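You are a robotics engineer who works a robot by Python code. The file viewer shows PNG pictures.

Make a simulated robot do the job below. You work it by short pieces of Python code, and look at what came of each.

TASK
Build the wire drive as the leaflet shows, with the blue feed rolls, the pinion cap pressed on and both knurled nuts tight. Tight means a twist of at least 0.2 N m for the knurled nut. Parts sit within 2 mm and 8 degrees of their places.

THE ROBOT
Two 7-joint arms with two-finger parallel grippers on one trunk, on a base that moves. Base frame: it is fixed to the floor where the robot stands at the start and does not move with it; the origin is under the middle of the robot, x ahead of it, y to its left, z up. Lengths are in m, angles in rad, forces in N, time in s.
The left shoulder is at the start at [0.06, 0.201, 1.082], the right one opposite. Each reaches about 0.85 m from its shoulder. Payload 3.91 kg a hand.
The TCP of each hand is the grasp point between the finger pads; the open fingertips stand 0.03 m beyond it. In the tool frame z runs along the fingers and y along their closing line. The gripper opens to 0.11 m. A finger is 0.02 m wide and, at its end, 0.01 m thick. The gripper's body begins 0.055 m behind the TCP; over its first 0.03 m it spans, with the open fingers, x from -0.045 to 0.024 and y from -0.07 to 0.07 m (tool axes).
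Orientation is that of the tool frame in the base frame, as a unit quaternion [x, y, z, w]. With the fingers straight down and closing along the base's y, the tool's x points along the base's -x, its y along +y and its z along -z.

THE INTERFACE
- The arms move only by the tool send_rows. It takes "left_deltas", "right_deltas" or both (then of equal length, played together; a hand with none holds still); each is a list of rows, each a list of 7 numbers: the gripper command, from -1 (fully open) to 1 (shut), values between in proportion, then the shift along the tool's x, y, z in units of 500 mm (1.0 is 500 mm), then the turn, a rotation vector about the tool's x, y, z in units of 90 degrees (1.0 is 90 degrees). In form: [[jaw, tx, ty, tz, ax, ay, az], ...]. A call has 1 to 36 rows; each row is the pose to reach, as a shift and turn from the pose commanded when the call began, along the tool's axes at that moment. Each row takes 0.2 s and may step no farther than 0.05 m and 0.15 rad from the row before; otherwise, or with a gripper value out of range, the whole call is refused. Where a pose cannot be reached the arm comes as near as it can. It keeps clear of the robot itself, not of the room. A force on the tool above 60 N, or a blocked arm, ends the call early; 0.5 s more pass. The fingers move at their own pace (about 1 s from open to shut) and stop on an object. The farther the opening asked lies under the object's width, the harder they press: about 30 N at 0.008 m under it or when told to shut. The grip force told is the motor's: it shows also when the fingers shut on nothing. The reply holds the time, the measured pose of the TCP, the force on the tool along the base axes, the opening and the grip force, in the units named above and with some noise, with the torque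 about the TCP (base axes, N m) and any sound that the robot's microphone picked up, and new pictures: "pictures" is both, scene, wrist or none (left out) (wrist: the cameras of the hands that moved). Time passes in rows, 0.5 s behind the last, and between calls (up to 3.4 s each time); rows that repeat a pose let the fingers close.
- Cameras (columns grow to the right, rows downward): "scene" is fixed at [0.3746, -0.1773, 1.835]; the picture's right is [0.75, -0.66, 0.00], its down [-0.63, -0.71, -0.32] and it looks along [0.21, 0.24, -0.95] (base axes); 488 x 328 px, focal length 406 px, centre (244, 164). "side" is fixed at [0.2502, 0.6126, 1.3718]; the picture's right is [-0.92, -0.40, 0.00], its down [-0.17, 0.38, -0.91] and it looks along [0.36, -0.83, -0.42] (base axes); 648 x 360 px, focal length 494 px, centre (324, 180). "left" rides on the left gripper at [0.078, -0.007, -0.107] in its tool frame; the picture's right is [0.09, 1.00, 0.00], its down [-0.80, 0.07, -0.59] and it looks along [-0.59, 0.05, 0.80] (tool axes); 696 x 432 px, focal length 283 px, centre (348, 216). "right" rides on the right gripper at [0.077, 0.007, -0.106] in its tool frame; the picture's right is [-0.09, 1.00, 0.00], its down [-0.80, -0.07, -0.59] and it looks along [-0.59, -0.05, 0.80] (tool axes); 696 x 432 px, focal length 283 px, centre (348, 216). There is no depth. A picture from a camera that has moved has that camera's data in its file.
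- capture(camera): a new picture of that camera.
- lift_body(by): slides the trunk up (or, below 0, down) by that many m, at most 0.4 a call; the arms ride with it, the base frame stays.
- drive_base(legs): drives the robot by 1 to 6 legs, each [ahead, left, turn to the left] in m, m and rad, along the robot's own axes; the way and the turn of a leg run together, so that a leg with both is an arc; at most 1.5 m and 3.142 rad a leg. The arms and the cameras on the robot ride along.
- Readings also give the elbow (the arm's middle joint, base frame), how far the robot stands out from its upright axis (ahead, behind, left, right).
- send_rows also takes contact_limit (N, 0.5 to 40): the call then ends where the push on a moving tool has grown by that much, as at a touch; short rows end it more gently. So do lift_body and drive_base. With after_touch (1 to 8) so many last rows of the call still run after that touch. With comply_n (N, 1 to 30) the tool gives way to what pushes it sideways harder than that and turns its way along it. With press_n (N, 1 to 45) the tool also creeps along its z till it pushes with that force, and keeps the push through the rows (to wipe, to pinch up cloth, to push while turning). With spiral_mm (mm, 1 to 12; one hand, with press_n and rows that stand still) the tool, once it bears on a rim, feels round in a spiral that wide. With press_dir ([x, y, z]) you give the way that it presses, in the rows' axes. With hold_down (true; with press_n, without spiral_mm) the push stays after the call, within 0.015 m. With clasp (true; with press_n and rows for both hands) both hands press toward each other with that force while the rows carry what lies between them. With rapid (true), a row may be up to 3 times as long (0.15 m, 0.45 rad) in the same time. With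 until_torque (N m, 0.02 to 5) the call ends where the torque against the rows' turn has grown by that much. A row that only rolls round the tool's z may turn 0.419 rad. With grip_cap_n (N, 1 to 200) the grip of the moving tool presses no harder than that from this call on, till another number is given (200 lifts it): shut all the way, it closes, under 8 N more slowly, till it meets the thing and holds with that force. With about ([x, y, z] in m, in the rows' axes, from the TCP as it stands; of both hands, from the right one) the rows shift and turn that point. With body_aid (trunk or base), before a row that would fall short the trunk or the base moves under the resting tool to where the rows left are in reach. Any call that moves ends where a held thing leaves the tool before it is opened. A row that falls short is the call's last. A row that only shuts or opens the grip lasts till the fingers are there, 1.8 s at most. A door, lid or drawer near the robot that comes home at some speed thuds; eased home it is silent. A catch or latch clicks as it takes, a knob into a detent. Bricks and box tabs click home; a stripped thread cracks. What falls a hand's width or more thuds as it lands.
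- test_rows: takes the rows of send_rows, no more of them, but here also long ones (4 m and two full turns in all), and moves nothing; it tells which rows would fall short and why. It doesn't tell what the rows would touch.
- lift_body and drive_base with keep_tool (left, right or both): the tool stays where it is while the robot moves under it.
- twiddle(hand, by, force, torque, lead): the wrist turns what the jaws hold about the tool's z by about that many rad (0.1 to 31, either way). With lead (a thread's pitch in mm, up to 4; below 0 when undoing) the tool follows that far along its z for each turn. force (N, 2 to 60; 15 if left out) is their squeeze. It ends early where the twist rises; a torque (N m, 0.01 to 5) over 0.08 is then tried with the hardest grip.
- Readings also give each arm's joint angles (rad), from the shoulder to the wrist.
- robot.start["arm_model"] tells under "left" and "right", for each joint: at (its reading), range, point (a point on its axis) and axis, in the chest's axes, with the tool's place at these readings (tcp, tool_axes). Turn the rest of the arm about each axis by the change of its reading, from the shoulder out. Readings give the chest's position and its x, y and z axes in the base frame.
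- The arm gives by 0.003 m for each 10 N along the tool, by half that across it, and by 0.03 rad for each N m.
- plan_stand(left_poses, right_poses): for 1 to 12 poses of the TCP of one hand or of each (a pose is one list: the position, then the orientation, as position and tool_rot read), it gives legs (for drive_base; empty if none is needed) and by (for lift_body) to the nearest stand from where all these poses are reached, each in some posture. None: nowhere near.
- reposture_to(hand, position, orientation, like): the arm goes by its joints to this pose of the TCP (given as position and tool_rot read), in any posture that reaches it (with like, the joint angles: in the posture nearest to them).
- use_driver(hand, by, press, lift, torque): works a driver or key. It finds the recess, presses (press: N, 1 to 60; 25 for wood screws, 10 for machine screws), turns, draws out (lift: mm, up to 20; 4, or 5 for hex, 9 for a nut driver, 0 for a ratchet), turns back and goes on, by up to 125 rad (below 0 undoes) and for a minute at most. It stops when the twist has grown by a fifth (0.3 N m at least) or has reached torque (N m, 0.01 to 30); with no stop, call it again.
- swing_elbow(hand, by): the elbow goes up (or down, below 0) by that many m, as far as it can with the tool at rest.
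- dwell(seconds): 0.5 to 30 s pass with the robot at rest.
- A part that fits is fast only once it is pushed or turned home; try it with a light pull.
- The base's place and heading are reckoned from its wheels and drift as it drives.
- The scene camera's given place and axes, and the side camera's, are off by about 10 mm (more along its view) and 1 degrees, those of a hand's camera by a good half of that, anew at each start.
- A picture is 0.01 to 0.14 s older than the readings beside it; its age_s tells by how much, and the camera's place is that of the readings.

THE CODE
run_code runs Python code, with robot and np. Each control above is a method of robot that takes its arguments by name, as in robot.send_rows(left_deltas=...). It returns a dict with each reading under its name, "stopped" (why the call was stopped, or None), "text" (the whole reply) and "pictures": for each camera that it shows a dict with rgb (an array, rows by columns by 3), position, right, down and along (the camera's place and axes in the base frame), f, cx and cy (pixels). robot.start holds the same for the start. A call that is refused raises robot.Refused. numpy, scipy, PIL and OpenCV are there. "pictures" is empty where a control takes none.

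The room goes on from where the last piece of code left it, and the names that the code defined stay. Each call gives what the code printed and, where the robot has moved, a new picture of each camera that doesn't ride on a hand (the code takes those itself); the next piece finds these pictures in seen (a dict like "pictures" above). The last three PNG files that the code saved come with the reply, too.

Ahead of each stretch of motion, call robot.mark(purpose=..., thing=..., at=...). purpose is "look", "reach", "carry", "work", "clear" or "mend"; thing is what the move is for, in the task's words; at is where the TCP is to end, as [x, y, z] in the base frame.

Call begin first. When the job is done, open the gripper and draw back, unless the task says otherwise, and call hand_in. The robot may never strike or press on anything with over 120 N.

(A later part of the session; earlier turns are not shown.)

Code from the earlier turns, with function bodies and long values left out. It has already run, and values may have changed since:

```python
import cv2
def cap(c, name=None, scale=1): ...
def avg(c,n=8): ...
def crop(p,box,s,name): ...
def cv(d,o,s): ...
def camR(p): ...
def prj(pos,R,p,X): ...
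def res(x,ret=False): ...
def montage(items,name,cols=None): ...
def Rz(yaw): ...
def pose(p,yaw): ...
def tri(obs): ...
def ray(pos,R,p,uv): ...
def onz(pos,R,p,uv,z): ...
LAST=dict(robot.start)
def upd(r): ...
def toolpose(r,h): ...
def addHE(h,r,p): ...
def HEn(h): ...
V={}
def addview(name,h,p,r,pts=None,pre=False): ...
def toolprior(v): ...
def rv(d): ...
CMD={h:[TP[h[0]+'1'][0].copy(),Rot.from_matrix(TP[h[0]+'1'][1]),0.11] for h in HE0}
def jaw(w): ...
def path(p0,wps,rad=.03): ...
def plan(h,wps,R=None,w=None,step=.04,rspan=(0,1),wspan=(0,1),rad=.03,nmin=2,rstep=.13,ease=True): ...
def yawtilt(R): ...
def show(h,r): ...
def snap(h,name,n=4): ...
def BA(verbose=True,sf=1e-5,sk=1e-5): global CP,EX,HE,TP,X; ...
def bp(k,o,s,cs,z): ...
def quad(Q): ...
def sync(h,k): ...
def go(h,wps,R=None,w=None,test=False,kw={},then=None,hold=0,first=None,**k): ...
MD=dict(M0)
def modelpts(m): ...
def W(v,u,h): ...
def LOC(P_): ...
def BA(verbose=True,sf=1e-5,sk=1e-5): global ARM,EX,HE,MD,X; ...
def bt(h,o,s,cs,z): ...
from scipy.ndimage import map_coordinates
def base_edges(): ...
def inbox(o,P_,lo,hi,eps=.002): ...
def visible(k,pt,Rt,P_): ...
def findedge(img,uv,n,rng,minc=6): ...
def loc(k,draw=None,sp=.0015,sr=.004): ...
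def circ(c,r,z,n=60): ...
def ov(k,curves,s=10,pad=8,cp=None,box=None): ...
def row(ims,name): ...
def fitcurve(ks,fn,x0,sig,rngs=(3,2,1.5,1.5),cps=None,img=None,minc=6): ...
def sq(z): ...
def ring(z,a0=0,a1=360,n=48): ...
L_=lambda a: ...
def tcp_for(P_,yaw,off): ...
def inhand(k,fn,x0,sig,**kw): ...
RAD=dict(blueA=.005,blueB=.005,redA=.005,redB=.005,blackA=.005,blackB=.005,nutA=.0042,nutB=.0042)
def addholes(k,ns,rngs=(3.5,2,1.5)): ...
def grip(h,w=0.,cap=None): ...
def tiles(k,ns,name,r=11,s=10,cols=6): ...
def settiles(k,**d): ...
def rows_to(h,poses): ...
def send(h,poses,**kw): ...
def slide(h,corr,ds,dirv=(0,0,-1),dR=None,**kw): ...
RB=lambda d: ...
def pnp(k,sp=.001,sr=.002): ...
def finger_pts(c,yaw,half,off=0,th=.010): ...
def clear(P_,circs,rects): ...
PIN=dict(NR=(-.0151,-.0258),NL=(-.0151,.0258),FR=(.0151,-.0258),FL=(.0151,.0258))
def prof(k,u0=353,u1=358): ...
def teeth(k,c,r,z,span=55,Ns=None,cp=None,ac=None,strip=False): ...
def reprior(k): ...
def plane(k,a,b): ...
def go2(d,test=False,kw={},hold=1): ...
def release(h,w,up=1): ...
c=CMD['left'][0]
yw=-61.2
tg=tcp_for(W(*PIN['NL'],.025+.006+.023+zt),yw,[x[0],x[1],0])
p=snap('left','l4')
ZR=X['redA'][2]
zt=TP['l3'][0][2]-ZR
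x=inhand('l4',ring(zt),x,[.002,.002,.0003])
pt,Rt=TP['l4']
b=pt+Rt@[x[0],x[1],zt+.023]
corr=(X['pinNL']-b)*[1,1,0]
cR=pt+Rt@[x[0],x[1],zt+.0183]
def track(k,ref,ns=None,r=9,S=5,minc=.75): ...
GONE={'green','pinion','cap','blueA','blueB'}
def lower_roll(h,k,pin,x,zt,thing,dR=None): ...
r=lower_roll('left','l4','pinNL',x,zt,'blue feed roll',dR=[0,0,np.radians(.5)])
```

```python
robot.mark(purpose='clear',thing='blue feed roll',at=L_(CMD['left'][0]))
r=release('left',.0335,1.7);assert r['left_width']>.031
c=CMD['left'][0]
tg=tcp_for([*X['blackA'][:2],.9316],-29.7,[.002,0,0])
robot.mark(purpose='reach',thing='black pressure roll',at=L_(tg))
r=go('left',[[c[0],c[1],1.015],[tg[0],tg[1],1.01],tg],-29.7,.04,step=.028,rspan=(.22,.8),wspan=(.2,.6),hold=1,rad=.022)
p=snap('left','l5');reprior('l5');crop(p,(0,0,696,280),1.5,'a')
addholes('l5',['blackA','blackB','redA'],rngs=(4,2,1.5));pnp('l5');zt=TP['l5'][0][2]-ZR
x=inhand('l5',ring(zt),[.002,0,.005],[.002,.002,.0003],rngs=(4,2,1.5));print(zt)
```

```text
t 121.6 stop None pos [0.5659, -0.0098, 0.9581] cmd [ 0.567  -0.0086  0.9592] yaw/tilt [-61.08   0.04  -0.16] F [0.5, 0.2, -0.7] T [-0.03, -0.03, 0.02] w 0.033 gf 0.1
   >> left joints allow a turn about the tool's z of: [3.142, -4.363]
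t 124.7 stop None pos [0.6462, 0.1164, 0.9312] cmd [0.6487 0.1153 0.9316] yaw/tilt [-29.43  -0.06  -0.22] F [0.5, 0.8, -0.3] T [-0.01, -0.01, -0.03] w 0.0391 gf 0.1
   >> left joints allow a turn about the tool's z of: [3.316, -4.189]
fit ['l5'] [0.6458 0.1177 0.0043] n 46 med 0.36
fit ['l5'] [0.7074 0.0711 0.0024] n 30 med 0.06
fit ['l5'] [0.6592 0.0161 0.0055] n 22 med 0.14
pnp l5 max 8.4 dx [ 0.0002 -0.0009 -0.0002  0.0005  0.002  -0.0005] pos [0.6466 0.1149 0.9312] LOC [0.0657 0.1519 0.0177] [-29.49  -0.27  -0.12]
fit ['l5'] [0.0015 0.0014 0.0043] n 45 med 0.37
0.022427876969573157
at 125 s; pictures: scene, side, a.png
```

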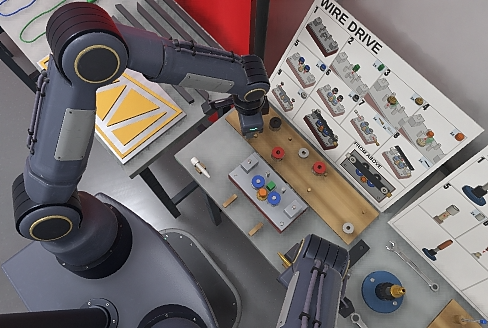

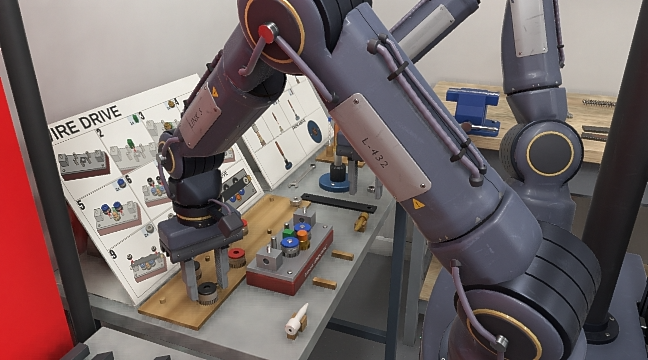

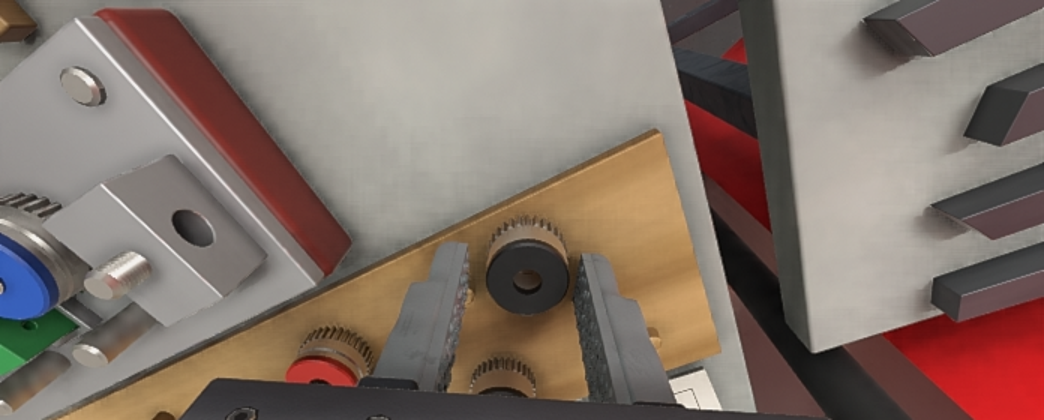

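```python
V['l5']['pts']={};reprior('l5')
xb=inhand('l4',ring(.02253,140,220),[-.0055,-.0001,.0143],[1e-6,1e-6,.001]);RO=xb[2]
def blackfit(k,zt,x0):
    a=inhand(k,ring(zt,125,235),[x0[0],x0[1],RO],[.002,.002,1e-6],rngs=(4,2,1.5))
    b=inhand(k,ring(zt),[a[0],a[1],.005],[.0005,.0005,.00005],rngs=(1.2,1.2),minc=3);return a,b
zt=TP['l5'][0][2]-ZR;a,b=blackfit('l5',zt,[.001,.001])
c,R,_=CMD['left'];c=c+R.apply([np.clip(a[0]-.002,-.002,.002)*.7,a[1]*.7,0])
r=send('left',[(c,R,.036),(c,R,0)],grip_cap_n=25);assert .025<r['left_width']<.032
p=snap('left','l6');track('l6','l2',['screwL','plNL','plFL','bLno','bLfo','trayNL','trayFL']);zt=TP['l6'][0][2]-ZR;a,x=blackfit('l6',zt,[.002,0]);print(zt)
GONE.add('blackA')
sync('left','l6');c=CMD['left'][0];yw=-22.8
tg=tcp_for(W(*PIN['FR'],.025+.006+.023+zt),yw,[x[0],x[1],0])
robot.mark(purpose='carry',thing='black pressure roll',at=L_(tg))
r=go('left',[[c[0],c[1],1.02],[tg[0],tg[1],1.02],tg],yw,step=.03,rspan=(.15,.8),hold=1,rad=.025)
p=snap('left','l7');reprior('l7');a,x=blackfit('l7',zt,x);crop(p,(0,0,696,280),2,'a')
tiles('l7',['screwL','screwR','studL','studR','pinFL','pinNL','plNL','plNR','bLno','bLni','redA','nutA'],'b')
```

```text
fit ['l4'] [-0.0055 -0.0001  0.014 ] n 42 med 0.15
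fit ['l5'] [0.0003 0.0014 0.014 ] n 48 med 0.17
fit ['l5'] [0.0003 0.0017 0.0051] n 45 med 0.06
t 125.9 stop None pos [0.6487, 0.1147, 0.9334] cmd [0.6502 0.1156 0.9316] yaw/tilt [-29.32   0.19  -0.17] F [-0.3, -0.8, -0.3] T [-0.03, 0.02, 0.0] w 0.0291 gf 23.3
   >> left joints allow a turn about the tool's z of: [3.316, -4.189]
4 tracked pnp l6 max 0.71 dx [ 0.0001  0.0005 -0.0002 -0.0013 -0.0001  0.0008] pos [0.6487 0.1151 0.9325] LOC [0.0679 0.152  0.0189] [-29.35   0.07  -0.15]
fit ['l6'] [ 0.0014 -0.0003  0.014 ] n 48 med 0.2
fit ['l6'] [ 0.0014 -0.0001  0.0051] n 44 med 0.1
0.023710988277448775
t 129.0 stop None pos [0.602, -0.0641, 0.9901] cmd [ 0.6028 -0.0646  0.9913] yaw/tilt [-23.07   0.16  -0.38] F [0.2, -0.2, -1.3] T [0.0, -0.02, 0.02] w 0.0291 gf 23.5
   >> left joints allow a turn about the tool's z of: [3.84, -3.491]
fit ['l7'] [ 0.0014 -0.      0.014 ] n 48 med 0.08
fit ['l7'] [ 0.0015 -0.      0.0051] n 46 med 0.15
at 129 s; pictures: scene, side, a.png, b.png
```

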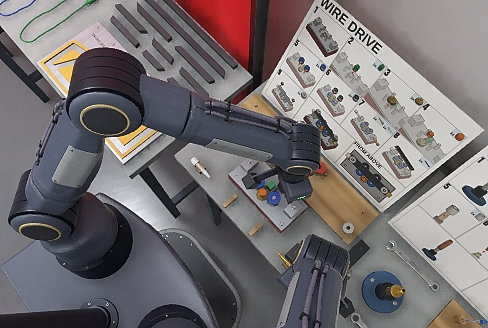

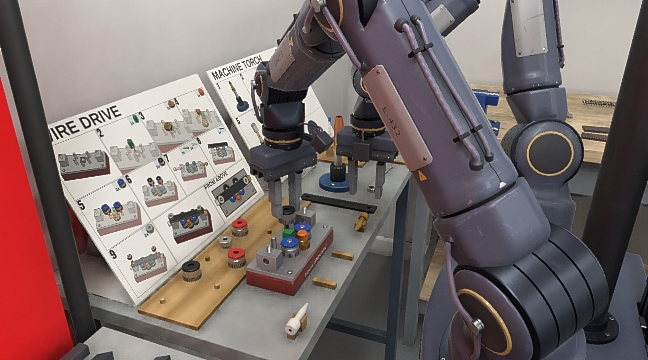

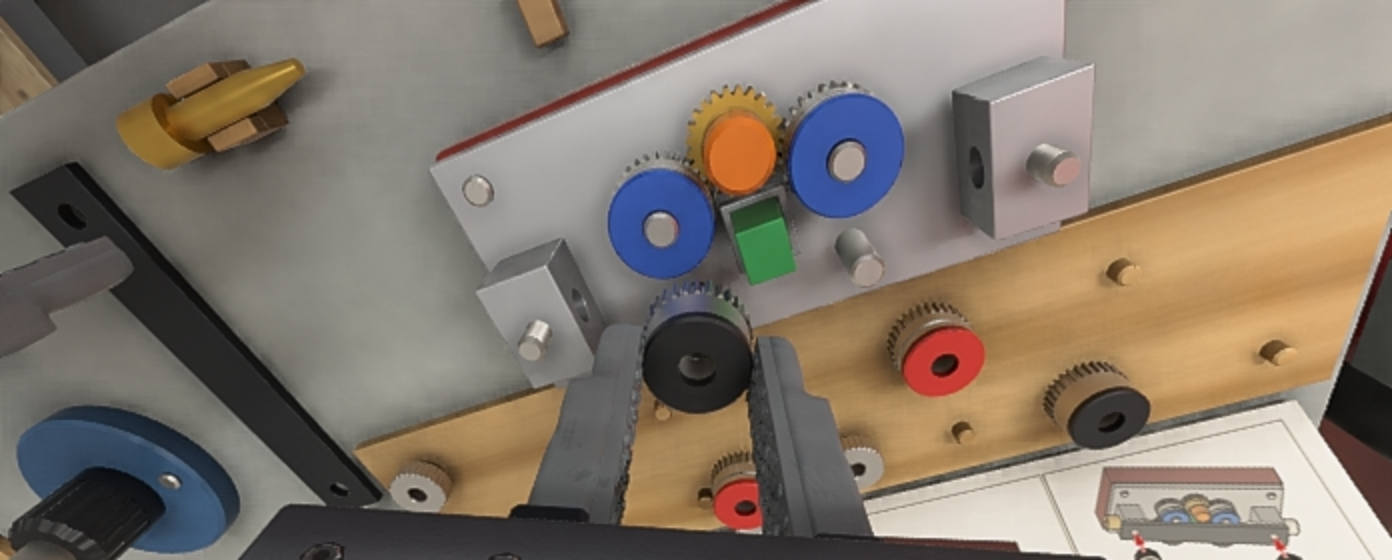

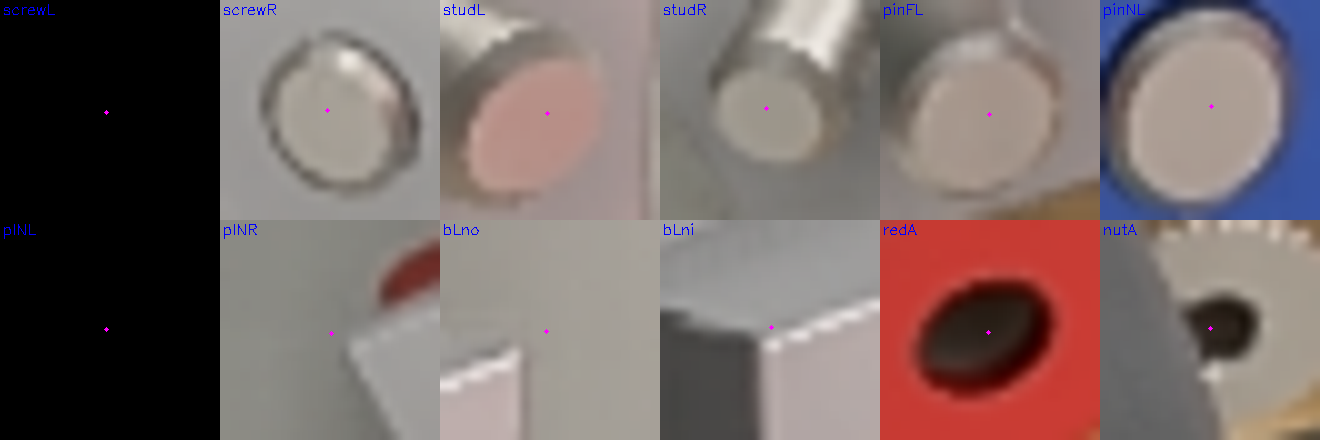

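```python
settiles('l7',screwR=(335,122),studL=(535,125),studR=(768,117),pinFL=(981,124),pinNL=(1203,119),plNR=(346,346),bLno=(523,346),bLni=(759,343),redA=(985,339))
pnp('l7');RAD.update(pinNL=.0037,pinNR=.0037,pinFL=.0037,pinFR=.0037);addholes('l7',['pinNR','blackB','redA','nutB'],rngs=(1.5,1.2));pnp('l7')
pt,Rt=TP['l7'];b=pt+Rt@[x[0],x[1],zt+.023];print(LOC(b),(X['pinFR']-b))
cR=pt+Rt@[x[0],x[1],zt+.0183];print('held',teeth('l7',cR,.0157,cR[2],45,[30]))
for n in ('pinNR','pinNL'): print(n,teeth('l7',X[n],.0157,MD['z']+.0045,40,[30]))
print('blackB',teeth('l7',X['blackB'],.0157,ZR-.0183,55,[30]))
print('green',LOC(bp('l7',(0,0),2,[(734,237),(786,221),(796,270),(752,285)],MD['z']+.025)))
```

```text
pnp l7 max 0.54 dx [-0.0006  0.0003  0.0007 -0.0008  0.0024 -0.0011] pos [ 0.6016 -0.0642  0.99  ] LOC [ 0.0152 -0.0258  0.0765] [-23.17  -0.06  -0.37]
fit ['l7'] [ 0.5709 -0.0652  0.0042] n 30 med 0.17
fit ['l7'] [0.7064 0.0774 0.005 ] n 48 med 0.07
fit ['l7'] [0.6589 0.0151 0.0049] n 48 med 0.05
fit ['l7'] [ 0.6609 -0.2216  0.0041] n 48 med 0.14
pnp l7 max 0.55 dx [-0.0006  0.0004  0.0007 -0.0016  0.003  -0.001 ] pos [ 0.6017 -0.0641  0.99  ] LOC [ 0.0153 -0.0257  0.0765] [-23.16  -0.1   -0.42]
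[ 0.0139 -0.0255  0.0298] [ 0.0013 -0.0003 -0.0048]
held [(30, 0.027, 4.5)]
pinNR [(30, 0.035, 5.5)]
pinNL [(30, 0.053, 9.0)]
blackB [(30, 0.071, 1.4)]
green [[-0.0072 -0.0073  0.025 ]
 [-0.0066  0.0072  0.025 ]
 [ 0.0076  0.0066  0.025 ]
 [ 0.0077 -0.0065  0.025 ]]
at 129 s; pictures: none, as the robot has not moved
```

```python
del V['l7']['pts']['pinNR']
r=lower_roll('left','l7','pinFR',x,zt,'black pressure roll')
```

```text
t 129.8 stop None pos [0.6026, -0.0642, 0.9886] cmd [ 0.6028 -0.0644  0.9878] yaw/tilt [-23.07   0.16  -0.38] F [-0.1, 0.2, -0.7] T [-0.01, -0.01, 0.02] w 0.0291 gf 23.1
   >> left joints allow a turn about the tool's z of: [3.84, -3.491]
11 tracked pnp l7a max 0.24 dx [-0.0001 -0.0001 -0.0004 -0.0015  0.0015 -0.0008] pos [ 0.6033 -0.0644  0.9877] LOC [ 0.017  -0.0261  0.0742] [-23.14  -0.05  -0.41]
corr [-0.0004 -0.     -0.    ] 27.487330516375536
t 133.6 stop None pos [0.6025, -0.0656, 0.9608] cmd [ 0.6029 -0.0645  0.9587] yaw/tilt [-23.07   0.16  -0.38] F [-0.7, -0.8, 2.6] T [0.04, -0.03, 0.02] w 0.0291 gf 23.4
   >> left joints allow a turn about the tool's z of: [3.84, -3.491]
10 tracked pnp l7b max 0.42 dx [ 0.0007  0.0008  0.0006 -0.0012  0.0015 -0.0023] pos [ 0.6029 -0.0645  0.9601] LOC [ 0.0166 -0.0261  0.0465] [-23.18  -0.03  -0.41]
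bottom h -0.0001750485103504118
at 134 s; pictures: scene, side, b.png
```

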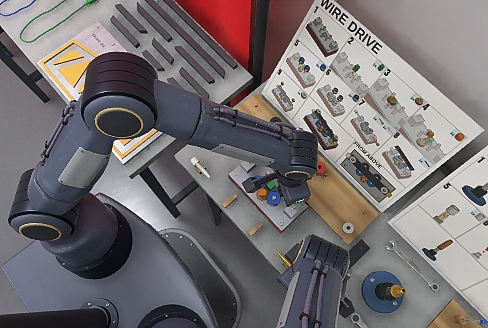

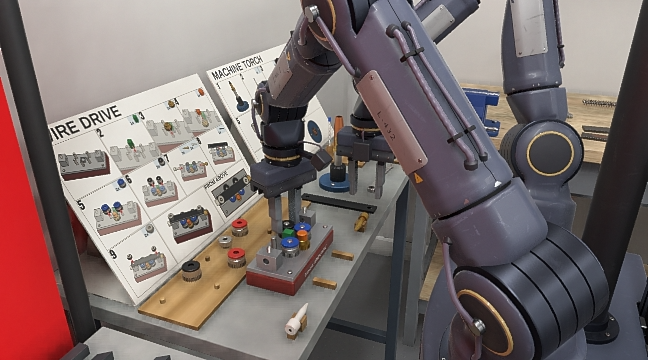

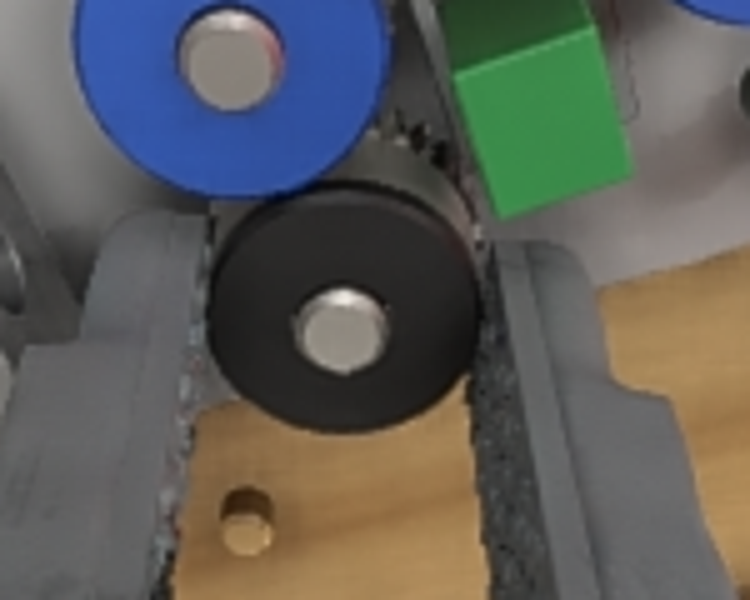

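```python
robot.mark(purpose='clear',thing='black pressure roll',at=L_(CMD['left'][0]))
r=release('left',.0335,1.5);assert r['left_width']>.031
c=CMD['left'][0]
tg=tcp_for([*(X['blackB'][:2]+[.0003,.0005]),.9316],7.3,[.003,0,0])
robot.mark(purpose='reach',thing='black pressure roll',at=L_(tg))
r=go('left',[[c[0],c[1],1.015],[tg[0],tg[1],1.01],tg],7.3,.04,step=.028,rspan=(.22,.8),wspan=(.2,.6),hold=1,rad=.022)
p=snap('left','l8');reprior('l8');zt=TP['l8'][0][2]-ZR;a,b=blackfit('l8',zt,[.002,0])
assert abs(a[1])<.003 and abs(a[0]-.002)<.003
c,R,_=CMD['left'];c=c+R.apply([np.clip(a[0]-.002,-.002,.002)*.7,a[1]*.7,0])
r=send('left',[(c,R,.036),(c,R,0)],grip_cap_n=25);assert .025<r['left_width']<.032
p=snap('left','l9');track('l9','l7',['redA','pegA','trayNL','nutA','redB','pegB','trayFL']);zt=TP['l9'][0][2]-ZR;a,x=blackfit('l9',zt,[.002,0]);print(zt)
GONE.add('blackB')
sync('left','l9');c=CMD['left'][0];yw=27
tg=tcp_for(W(*PIN['FL'],.025+.006+.023+zt),yw,[x[0],x[1],0])
robot.mark(purpose='carry',thing='black pressure roll',at=L_(tg))
r=go('left',[[c[0],c[1],1.02],[tg[0],tg[1],1.02],tg],yw,step=.028,rspan=(.15,.8),hold=1,rad=.025)
p=snap('left','l10');reprior('l10');a,x=blackfit('l10',zt,x);crop(p,(0,0,696,280),2,'a')
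tiles('l10',['screwL','screwR','studL','studR','pinFR','pinNL','pinNR','plNL','bLno','bLni','bRni','redB'],'b')
```

```text
t 134.7 stop None pos [0.6029, -0.0652, 0.9614] cmd [ 0.6029 -0.0645  0.9602] yaw/tilt [-23.07   0.22  -0.05] F [0.1, -0.2, 0.6] T [0.01, 0.0, 0.01] w 0.0328 gf 0.1
   >> left joints allow a turn about the tool's z of: [3.84, -3.491]
t 137.9 stop None pos [0.7096, 0.0787, 0.9323] cmd [0.7093 0.0782 0.9316] yaw/tilt [ 7.57 -0.14  0.34] F [0.4, 0.9, 0.2] T [0.01, 0.02, -0.01] w 0.0399 gf 0.1
   >> left joints allow a turn about the tool's z of: [3.84, -3.142]
fit ['l8'] [ 0.003  -0.0008  0.014 ] n 48 med 0.07
fit ['l8'] [ 0.0027 -0.0008  0.005 ] n 45 med 0.11
t 139.0 stop None pos [0.7089, 0.0784, 0.9331] cmd [0.7087 0.0775 0.9316] yaw/tilt [ 7.57 -0.14  0.34] F [0.2, -0.6, -0.2] T [-0.03, 0.02, 0.02] w 0.0292 gf 22.5
   >> left joints allow a turn about the tool's z of: [3.84, -3.142]
3 tracked pnp l9 max 1.53 dx [-0.0001 -0.0003 -0.0021 -0.0038  0.0001  0.0015] pos [0.7084 0.0787 0.9308] LOC [0.1264 0.1137 0.0172] [ 7.65 -0.24  0.17]
fit ['l9'] [ 0.0027 -0.0003  0.014 ] n 48 med 0.08
fit ['l9'] [ 0.0024 -0.0002  0.005 ] n 47 med 0.06
0.02199336371369598
t 141.8 stop None pos [0.6017, -0.013, 0.9909] cmd [ 0.6019 -0.0114  0.9895] yaw/tilt [26.6   0.09  0.14] F [0.1, -0.7, -1.4] T [-0.01, 0.02, 0.01] w 0.0291 gf 22.9
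   >> left joints allow a turn about the tool's z of: [4.712, -2.793]
fit ['l10'] [ 0.0026 -0.0001  0.014 ] n 48 med 0.05
fit ['l10'] [ 0.0024 -0.0001  0.005 ] n 41 med 0.15
at 142 s; pictures: scene, side, a.png, b.png
```

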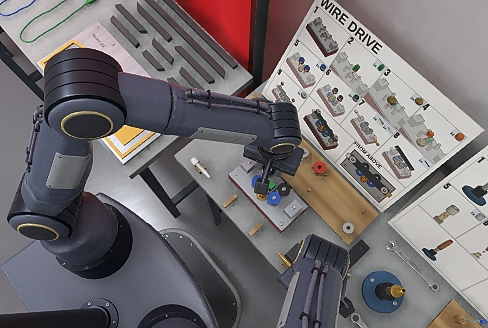

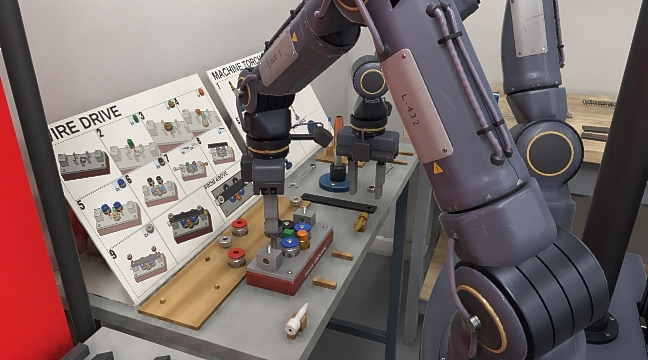

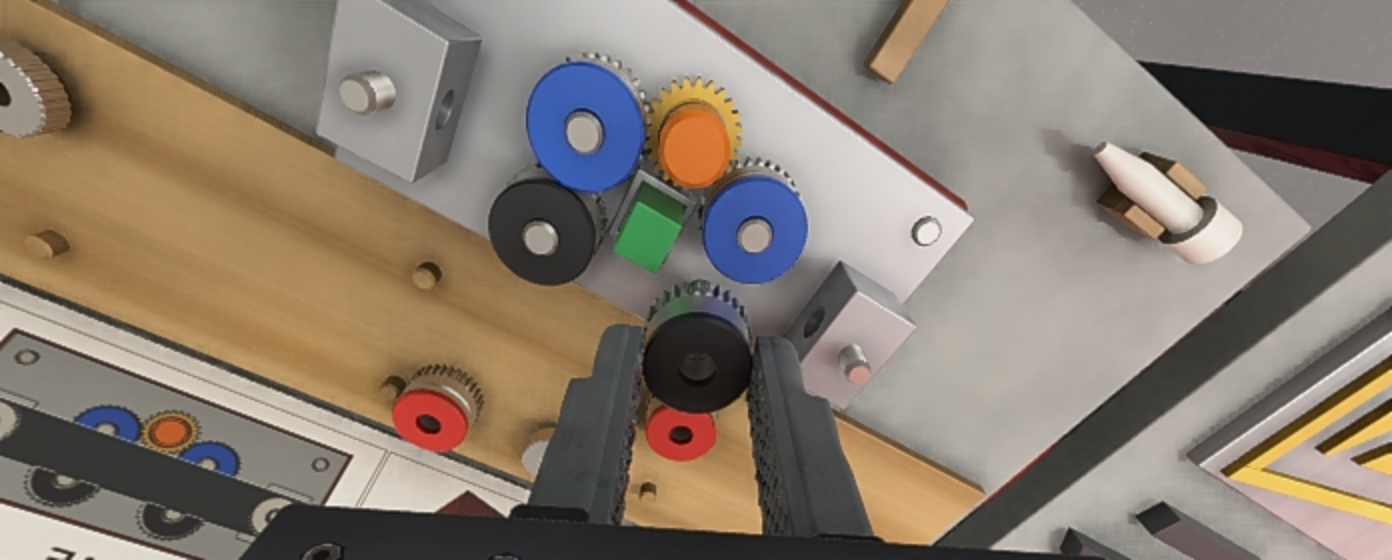

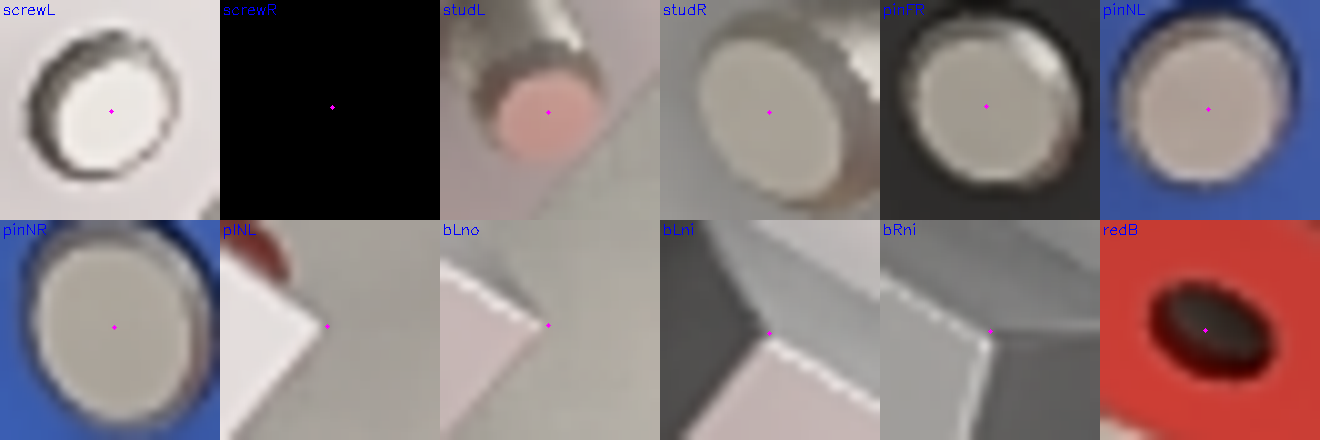

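```python
settiles('l10',screwL=(112,116),studL=(546,117),studR=(770,118),pinFR=(987,111),pinNL=(1204,111),pinNR=(114,333),plNL=(326,327),bLno=(546,324),bLni=(768,338),bRni=(993,340),redB=(1212,332))
pnp('l10');addholes('l10',['redA'],rngs=(2,1.5));V['l9']['pts']={};BA(False)
zt=.0237;a,x=blackfit('l10',zt,[.0015,0])
pt,Rt=TP['l10'];b=pt+Rt@[x[0],x[1],zt+.023];print(LOC(b),(X['pinFL']-b))
r=lower_roll('left','l10','pinFL',x,zt,'black pressure roll')
```

```text
pnp l10 max 0.38 dx [-0.0003 -0.      0.0001 -0.0013 -0.0008 -0.0012] pos [ 0.6008 -0.0132  0.9907] LOC [0.016  0.0251 0.0772] [26.56  0.07  0.17]
fit ['l10'] [0.659  0.0152 0.0049] n 48 med 0.04
fit ['l10'] [0.0015 0.     0.014 ] n 48 med 0.06
fit ['l10'] [ 0.0014 -0.      0.0051] n 40 med 0.17
[0.0148 0.0247 0.0306] [ 0.0003  0.0011 -0.0055]
t 142.6 stop None pos [0.602, -0.0127, 0.9897] cmd [ 0.6011 -0.0122  0.9877] yaw/tilt [26.6   0.09  0.14] F [0.0, 0.9, -1.1] T [0.0, -0.01, -0.01] w 0.0291 gf 22.8
   >> left joints allow a turn about the tool's z of: [4.712, -2.793]
12 tracked pnp l10a max 0.22 dx [-0.0005 -0.0005 -0.0005 -0.0001 -0.     -0.0008] pos [ 0.6018 -0.0123  0.9876] LOC [0.0171 0.026  0.0741] [26.53  0.1   0.12]
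corr [-0.0007  0.0003 -0.    ] 27.37925395373919
t 146.7 stop stopped in row 18 (left hand): the force on the tool changed by as much as was asked; the commanded pose now lies on the row's line, as far along as the tool got pos [0.6017, -0.0116, 0.9606] cmd [ 0.6017 -0.0116  0.9606] yaw/tilt [27.18  0.12  0.5 ] F [-0.7, 0.2, -0.2] T [0.0, 0.05, -0.02] w 0.0291 gf 22.8
   >> left joints allow a turn about the tool's z of: [4.712, -2.793]
   >> stopped in row 18 (left hand): the force on the tool changed by as much as was asked; the commanded pose now lies on the row's line, as far along as the tool got
12 tracked pnp l10b max 0.23 dx [-0.0004 -0.0005  0.0001  0.0003 -0.002  -0.0011] pos [ 0.601  -0.0119  0.9609] LOC [0.0163 0.0265 0.0474] [27.01  0.3   0.49]
bottom h 0.0006707664648583841
at 147 s; pictures: scene, side, b.png
```

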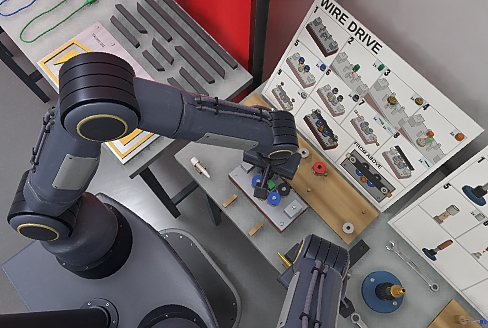

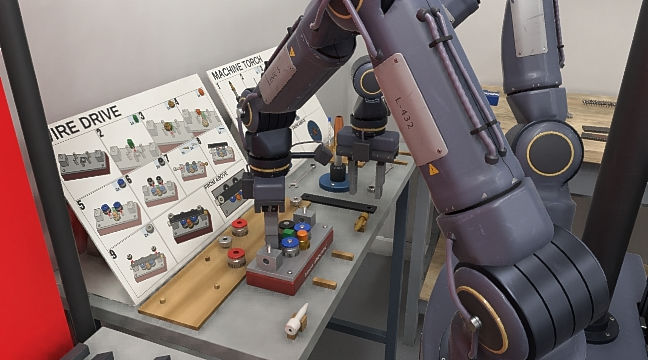

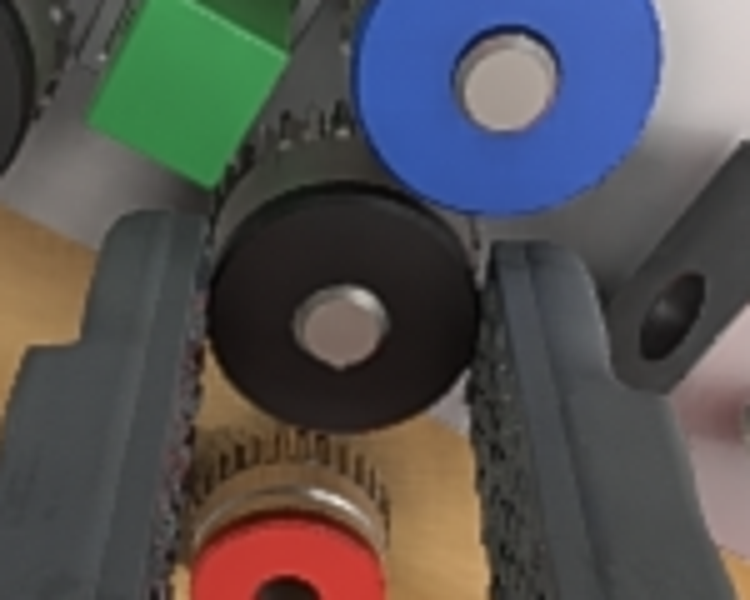

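```python
def guide_curves(tip,ang,L=.051,HL=.016,rh=.0095,rs=.0055,pitch=0):
    a=np.radians(ang);d=np.array([np.cos(a)*np.cos(pitch),np.sin(a)*np.cos(pitch),np.sin(pitch)]);e=np.array([-np.sin(a),np.cos(a),0]);g=np.cross(d,e);t=np.linspace(0,2*np.pi,40)[:,None];tip=np.array(tip)
    cr=lambda s,r:tip+d*s+r*(np.cos(t)*e+np.sin(t)*g)
    return [cr(0,.0025),cr(.02,rs),cr(L,rs),cr(L,rh),cr(L+HL,rh)]
print(X['btip'],X['wtip'])
cs=guide_curves(X['btip'],-88.3)
row([ov('r41',cs,7),ov('r9',cs,5),ov('l7',cs,5)],'a')
cs=guide_curves(X['wtip'],91.7)
row([ov('l10',cs,7),ov('r9',cs,6)],'b')
row([ov('l1',cs,10),ov('side',cs,10)],'c')
```

```text
[ 0.504  -0.1589  0.8952] [0.4963 0.0753 0.8953]
at 147 s; pictures: a.png, b.png, c.png
```

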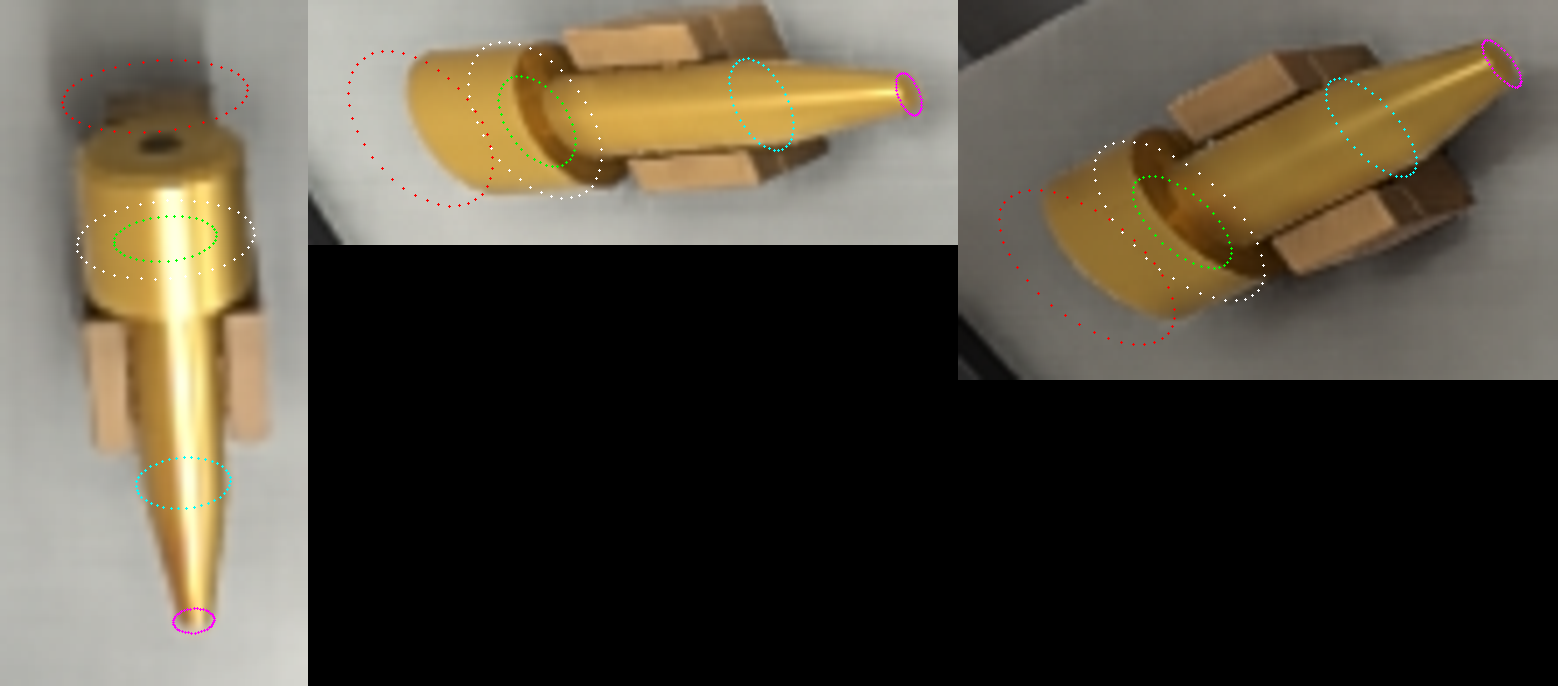

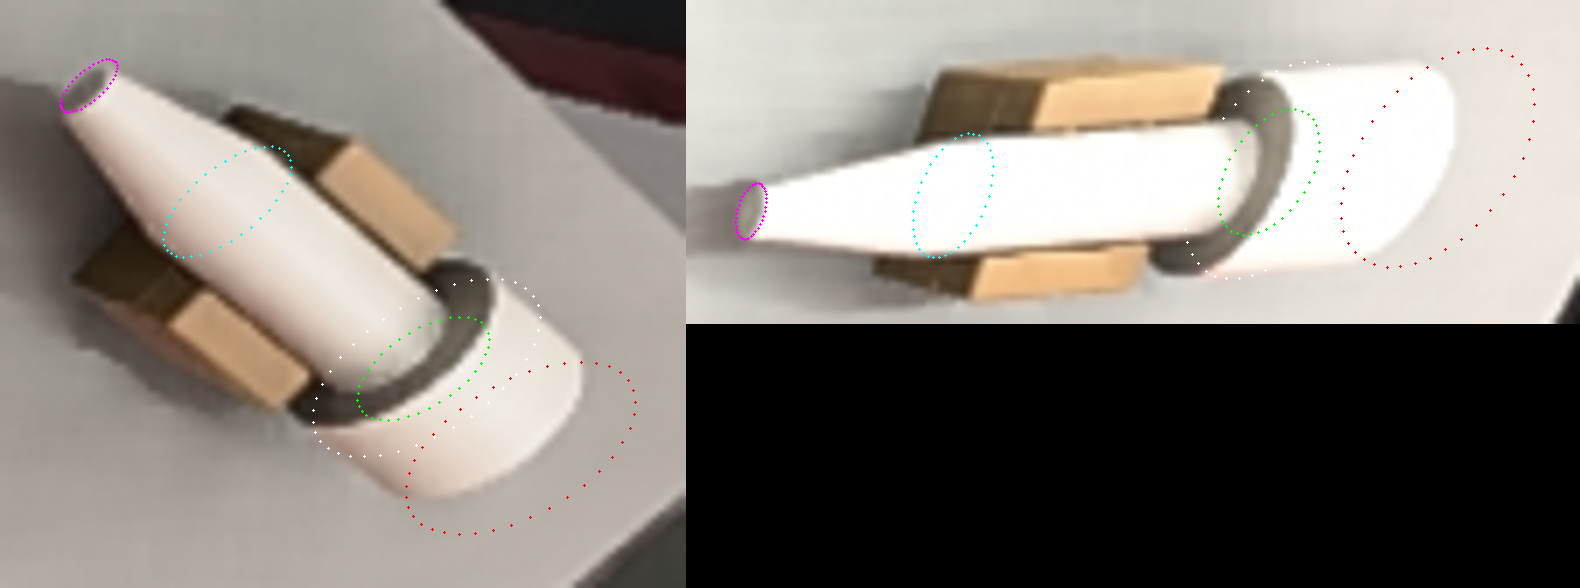

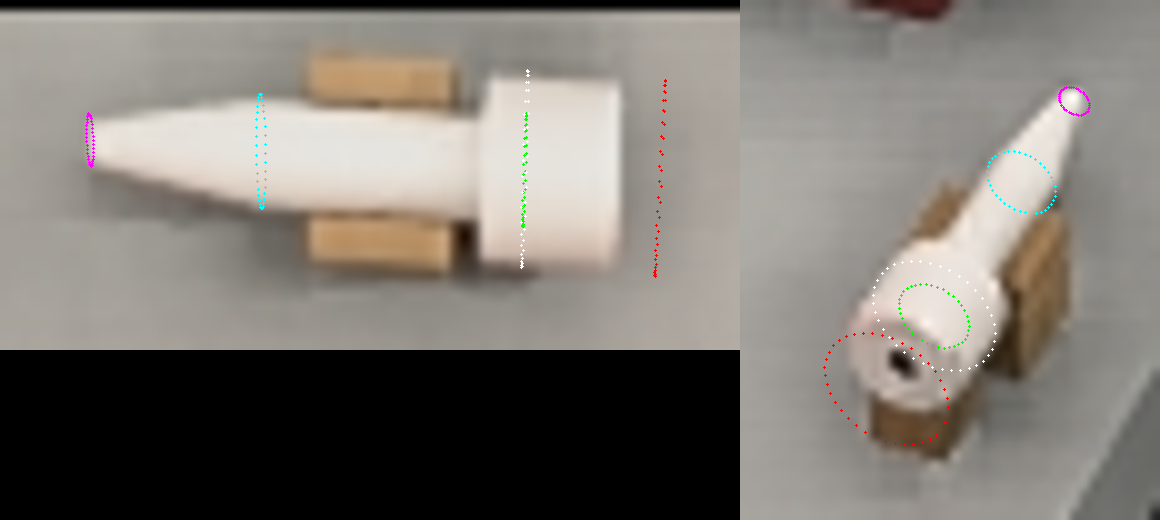

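```python
robot.mark(purpose='clear',thing='black pressure roll',at=L_(CMD['left'][0]))
sync('left','l10b')
r=release('left',.0335,0);assert r['left_width']>.031
c=CMD['left'][0];a=np.radians(91);hw=X['wtip']+.058*np.array([np.cos(a),np.sin(a),0])
tg=[hw[0],hw[1],.952]
robot.mark(purpose='reach',thing='white inlet guide',at=L_(tg))
r=go2(dict(left=dict(wps=[[c[0],c[1],1.02],[tg[0],tg[1],1.02],tg],R=-89,w=.038,step=.03,rspan=(.14,.95),wspan=(.2,.6),rad=.025,rstep=.145)))
p=snap('left','l11');reprior('l11');crop(p,(0,0,696,280),2,'a')
tiles('l11',['tab','trayNL','trayFL','pegA','plFL','wtip'],'b',r=14,s=8)
G=dict(L=.046,rh=.009,rs=.0052)
row([ov('l11',guide_curves(X['wtip'],91,**G),6),ov('r41',guide_curves(X['btip'],-88.6,**G),7),ov('l10',guide_curves(X['wtip'],91,**G),6)],'c')
```

```text
t 147.8 stop None pos [0.6015, -0.0114, 0.9611] cmd [ 0.601  -0.0119  0.9609] yaw/tilt [27.07  0.23  0.53] F [-0.9, 0.1, 0.1] T [0.03, -0.03, -0.02] w 0.035 gf 0.0
   >> left_mean force: [-0.25, -0.36, -0.3]
   >> right_mean force: [0.36, -0.14, 0.05]
   >> left joints allow a turn about the tool's z of: [4.712, -2.793]
t 152.4 stop None pos [0.495, 0.1335, 0.9521] cmd [0.4952 0.1333 0.952 ] yaw/tilt [-88.95   0.     0.  ] F [0.1, 0.5, 0.9] T [-0.01, 0.05, 0.01] w 0.038 gf 0.0
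   >> left joints allow a turn about the tool's z of: [2.618, -5.411]
at 152 s; pictures: scene, side, a.png, b.png, c.png
```

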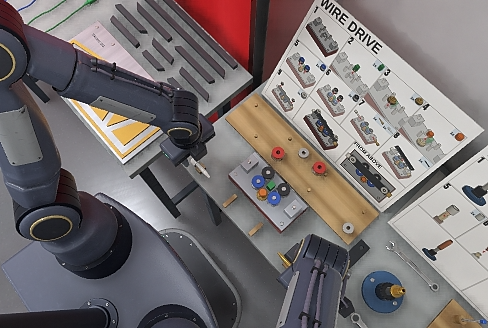

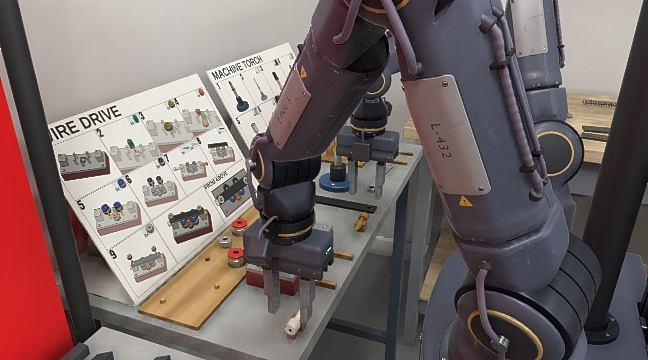

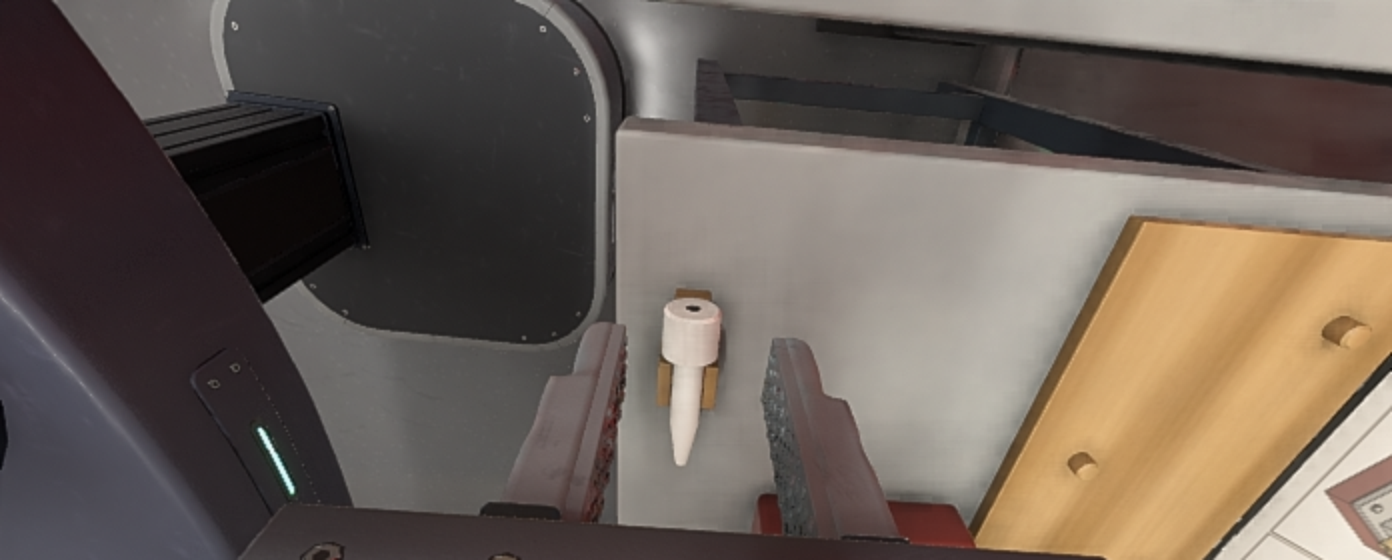

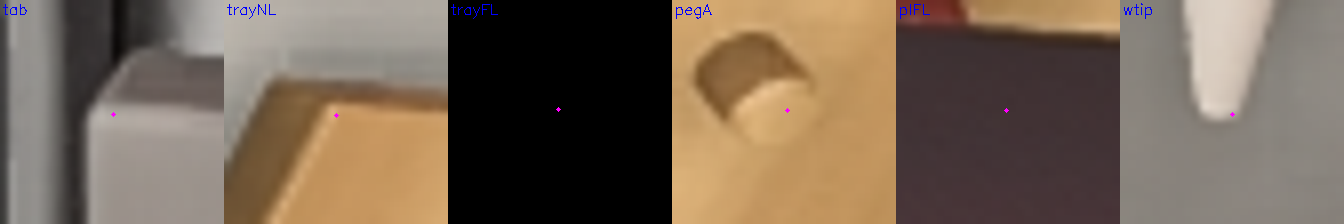

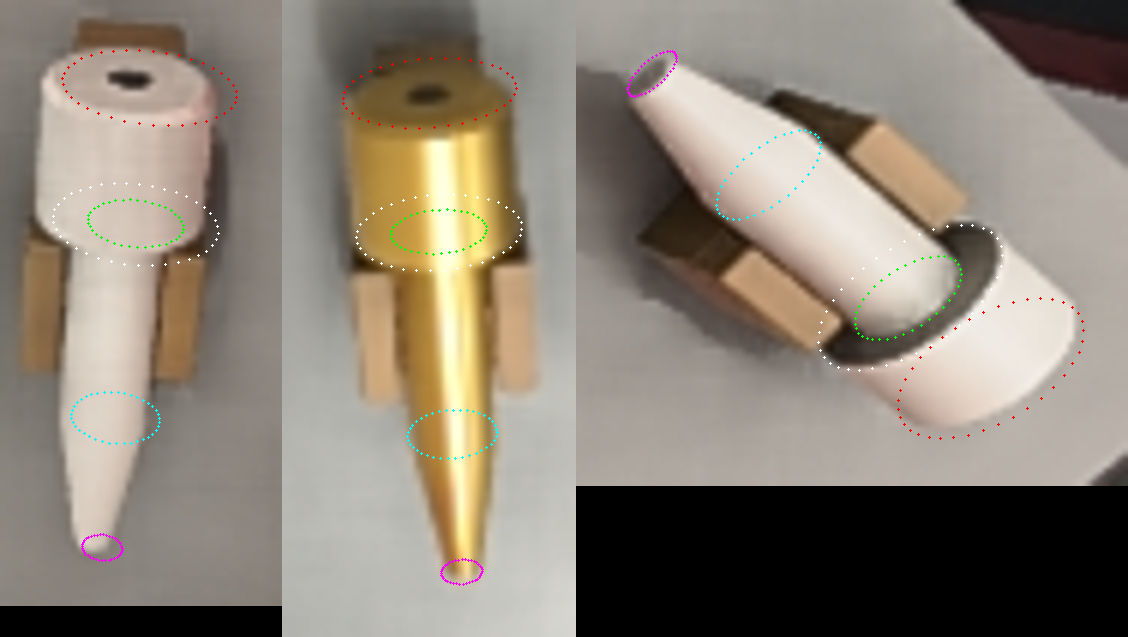

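```python
settiles('l11',trayNL=(328,104),pegA=(775,113),wtip=(1218,111));pnp('l11')
ZG=.8953;GD={}
for h,k,back,tip in (('left','l11',(346.2,154.3),V['l11']['pts']['wtip']),('right','r41',(353.1,147.6),V['r41']['pts']['btip'])):
    b=onz(*CP[k],V[k]['p'],back,ZG);t=onz(*CP[k],V[k]['p'],tip,ZG);d=(t-b)/np.linalg.norm(t-b);yw=np.degrees(np.arctan2(d[1],d[0]))
    GD[h]=(np.r_[(b+.004*d)[:2],.9225],yw);print(h,b,t,np.linalg.norm(t-b),yw,TP[k][0],yawtilt(TP[k][1]),LAST[h+'_position'])
sync('left','l11');sync('right','r41')
assert abs(GD['left'][1]+88.5)<2.5 and abs(GD['right'][1]-91.5)<2.5
robot.mark(purpose='reach',thing='white inlet guide and brass outlet guide',at=L_(GD['left'][0]))
r=go2({h:dict(wps=[GD[h][0]],R=GD[h][1],w=.03,step=.016,rspan=(0,.6)) for h in GD})
p=snap('left','l12');reprior('l12');p=snap('right','r42')
montage([(V[k]['p'],(290,130,420,260),5) for k in ('l12','r42')],'a')
```

```text
pnp l11 max 0.6 dx [ 0.0015 -0.0007 -0.0005 -0.     -0.      0.0009] pos [0.4962 0.1334 0.9515] LOC [-0.0839  0.175   0.038 ] [-88.97  -0.12  -0.04]
left [0.4942 0.1373 0.8953] [0.4964 0.0753 0.8953] 0.062067529435405645 -88.00283648936778 [0.4962 0.1334 0.9515] [-88.97  -0.12  -0.04] [0.495, 0.1335, 0.9521]
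right [ 0.5055 -0.2206  0.8953] [ 0.5039 -0.1589  0.8953] 0.0616827325131987 91.54842974491089 [ 0.505  -0.2176  0.9752] [91.8  -0.38  0.09] [0.5027, -0.2182, 0.9764]
t 154.2 stop None pos [0.4935, 0.1334, 0.9229] cmd [0.4943 0.1333 0.9225] yaw/tilt [-88.22  -0.24   0.08] F [0.2, 0.1, -0.5] T [-0.03, -0.01, 0.0] w 0.03 gf 0.0
   >> left joints allow a turn about the tool's z of: [2.443, -5.411]
   >> right joints allow a turn about the tool's z of: [5.585, -2.269]
t 154.2 stop None pos [0.5046, -0.2167, 0.9216] cmd [ 0.5054 -0.2166  0.9225] yaw/tilt [91.54 -0.08 -0.08] F [-0.6, 0.5, 0.1] T [0.04, 0.0, 0.0] w 0.0295 gf 0.0
   >> left joints allow a turn about the tool's z of: [2.443, -5.411]
   >> right joints allow a turn about the tool's z of: [5.585, -2.269]
at 154 s; pictures: scene, side, a.png
```

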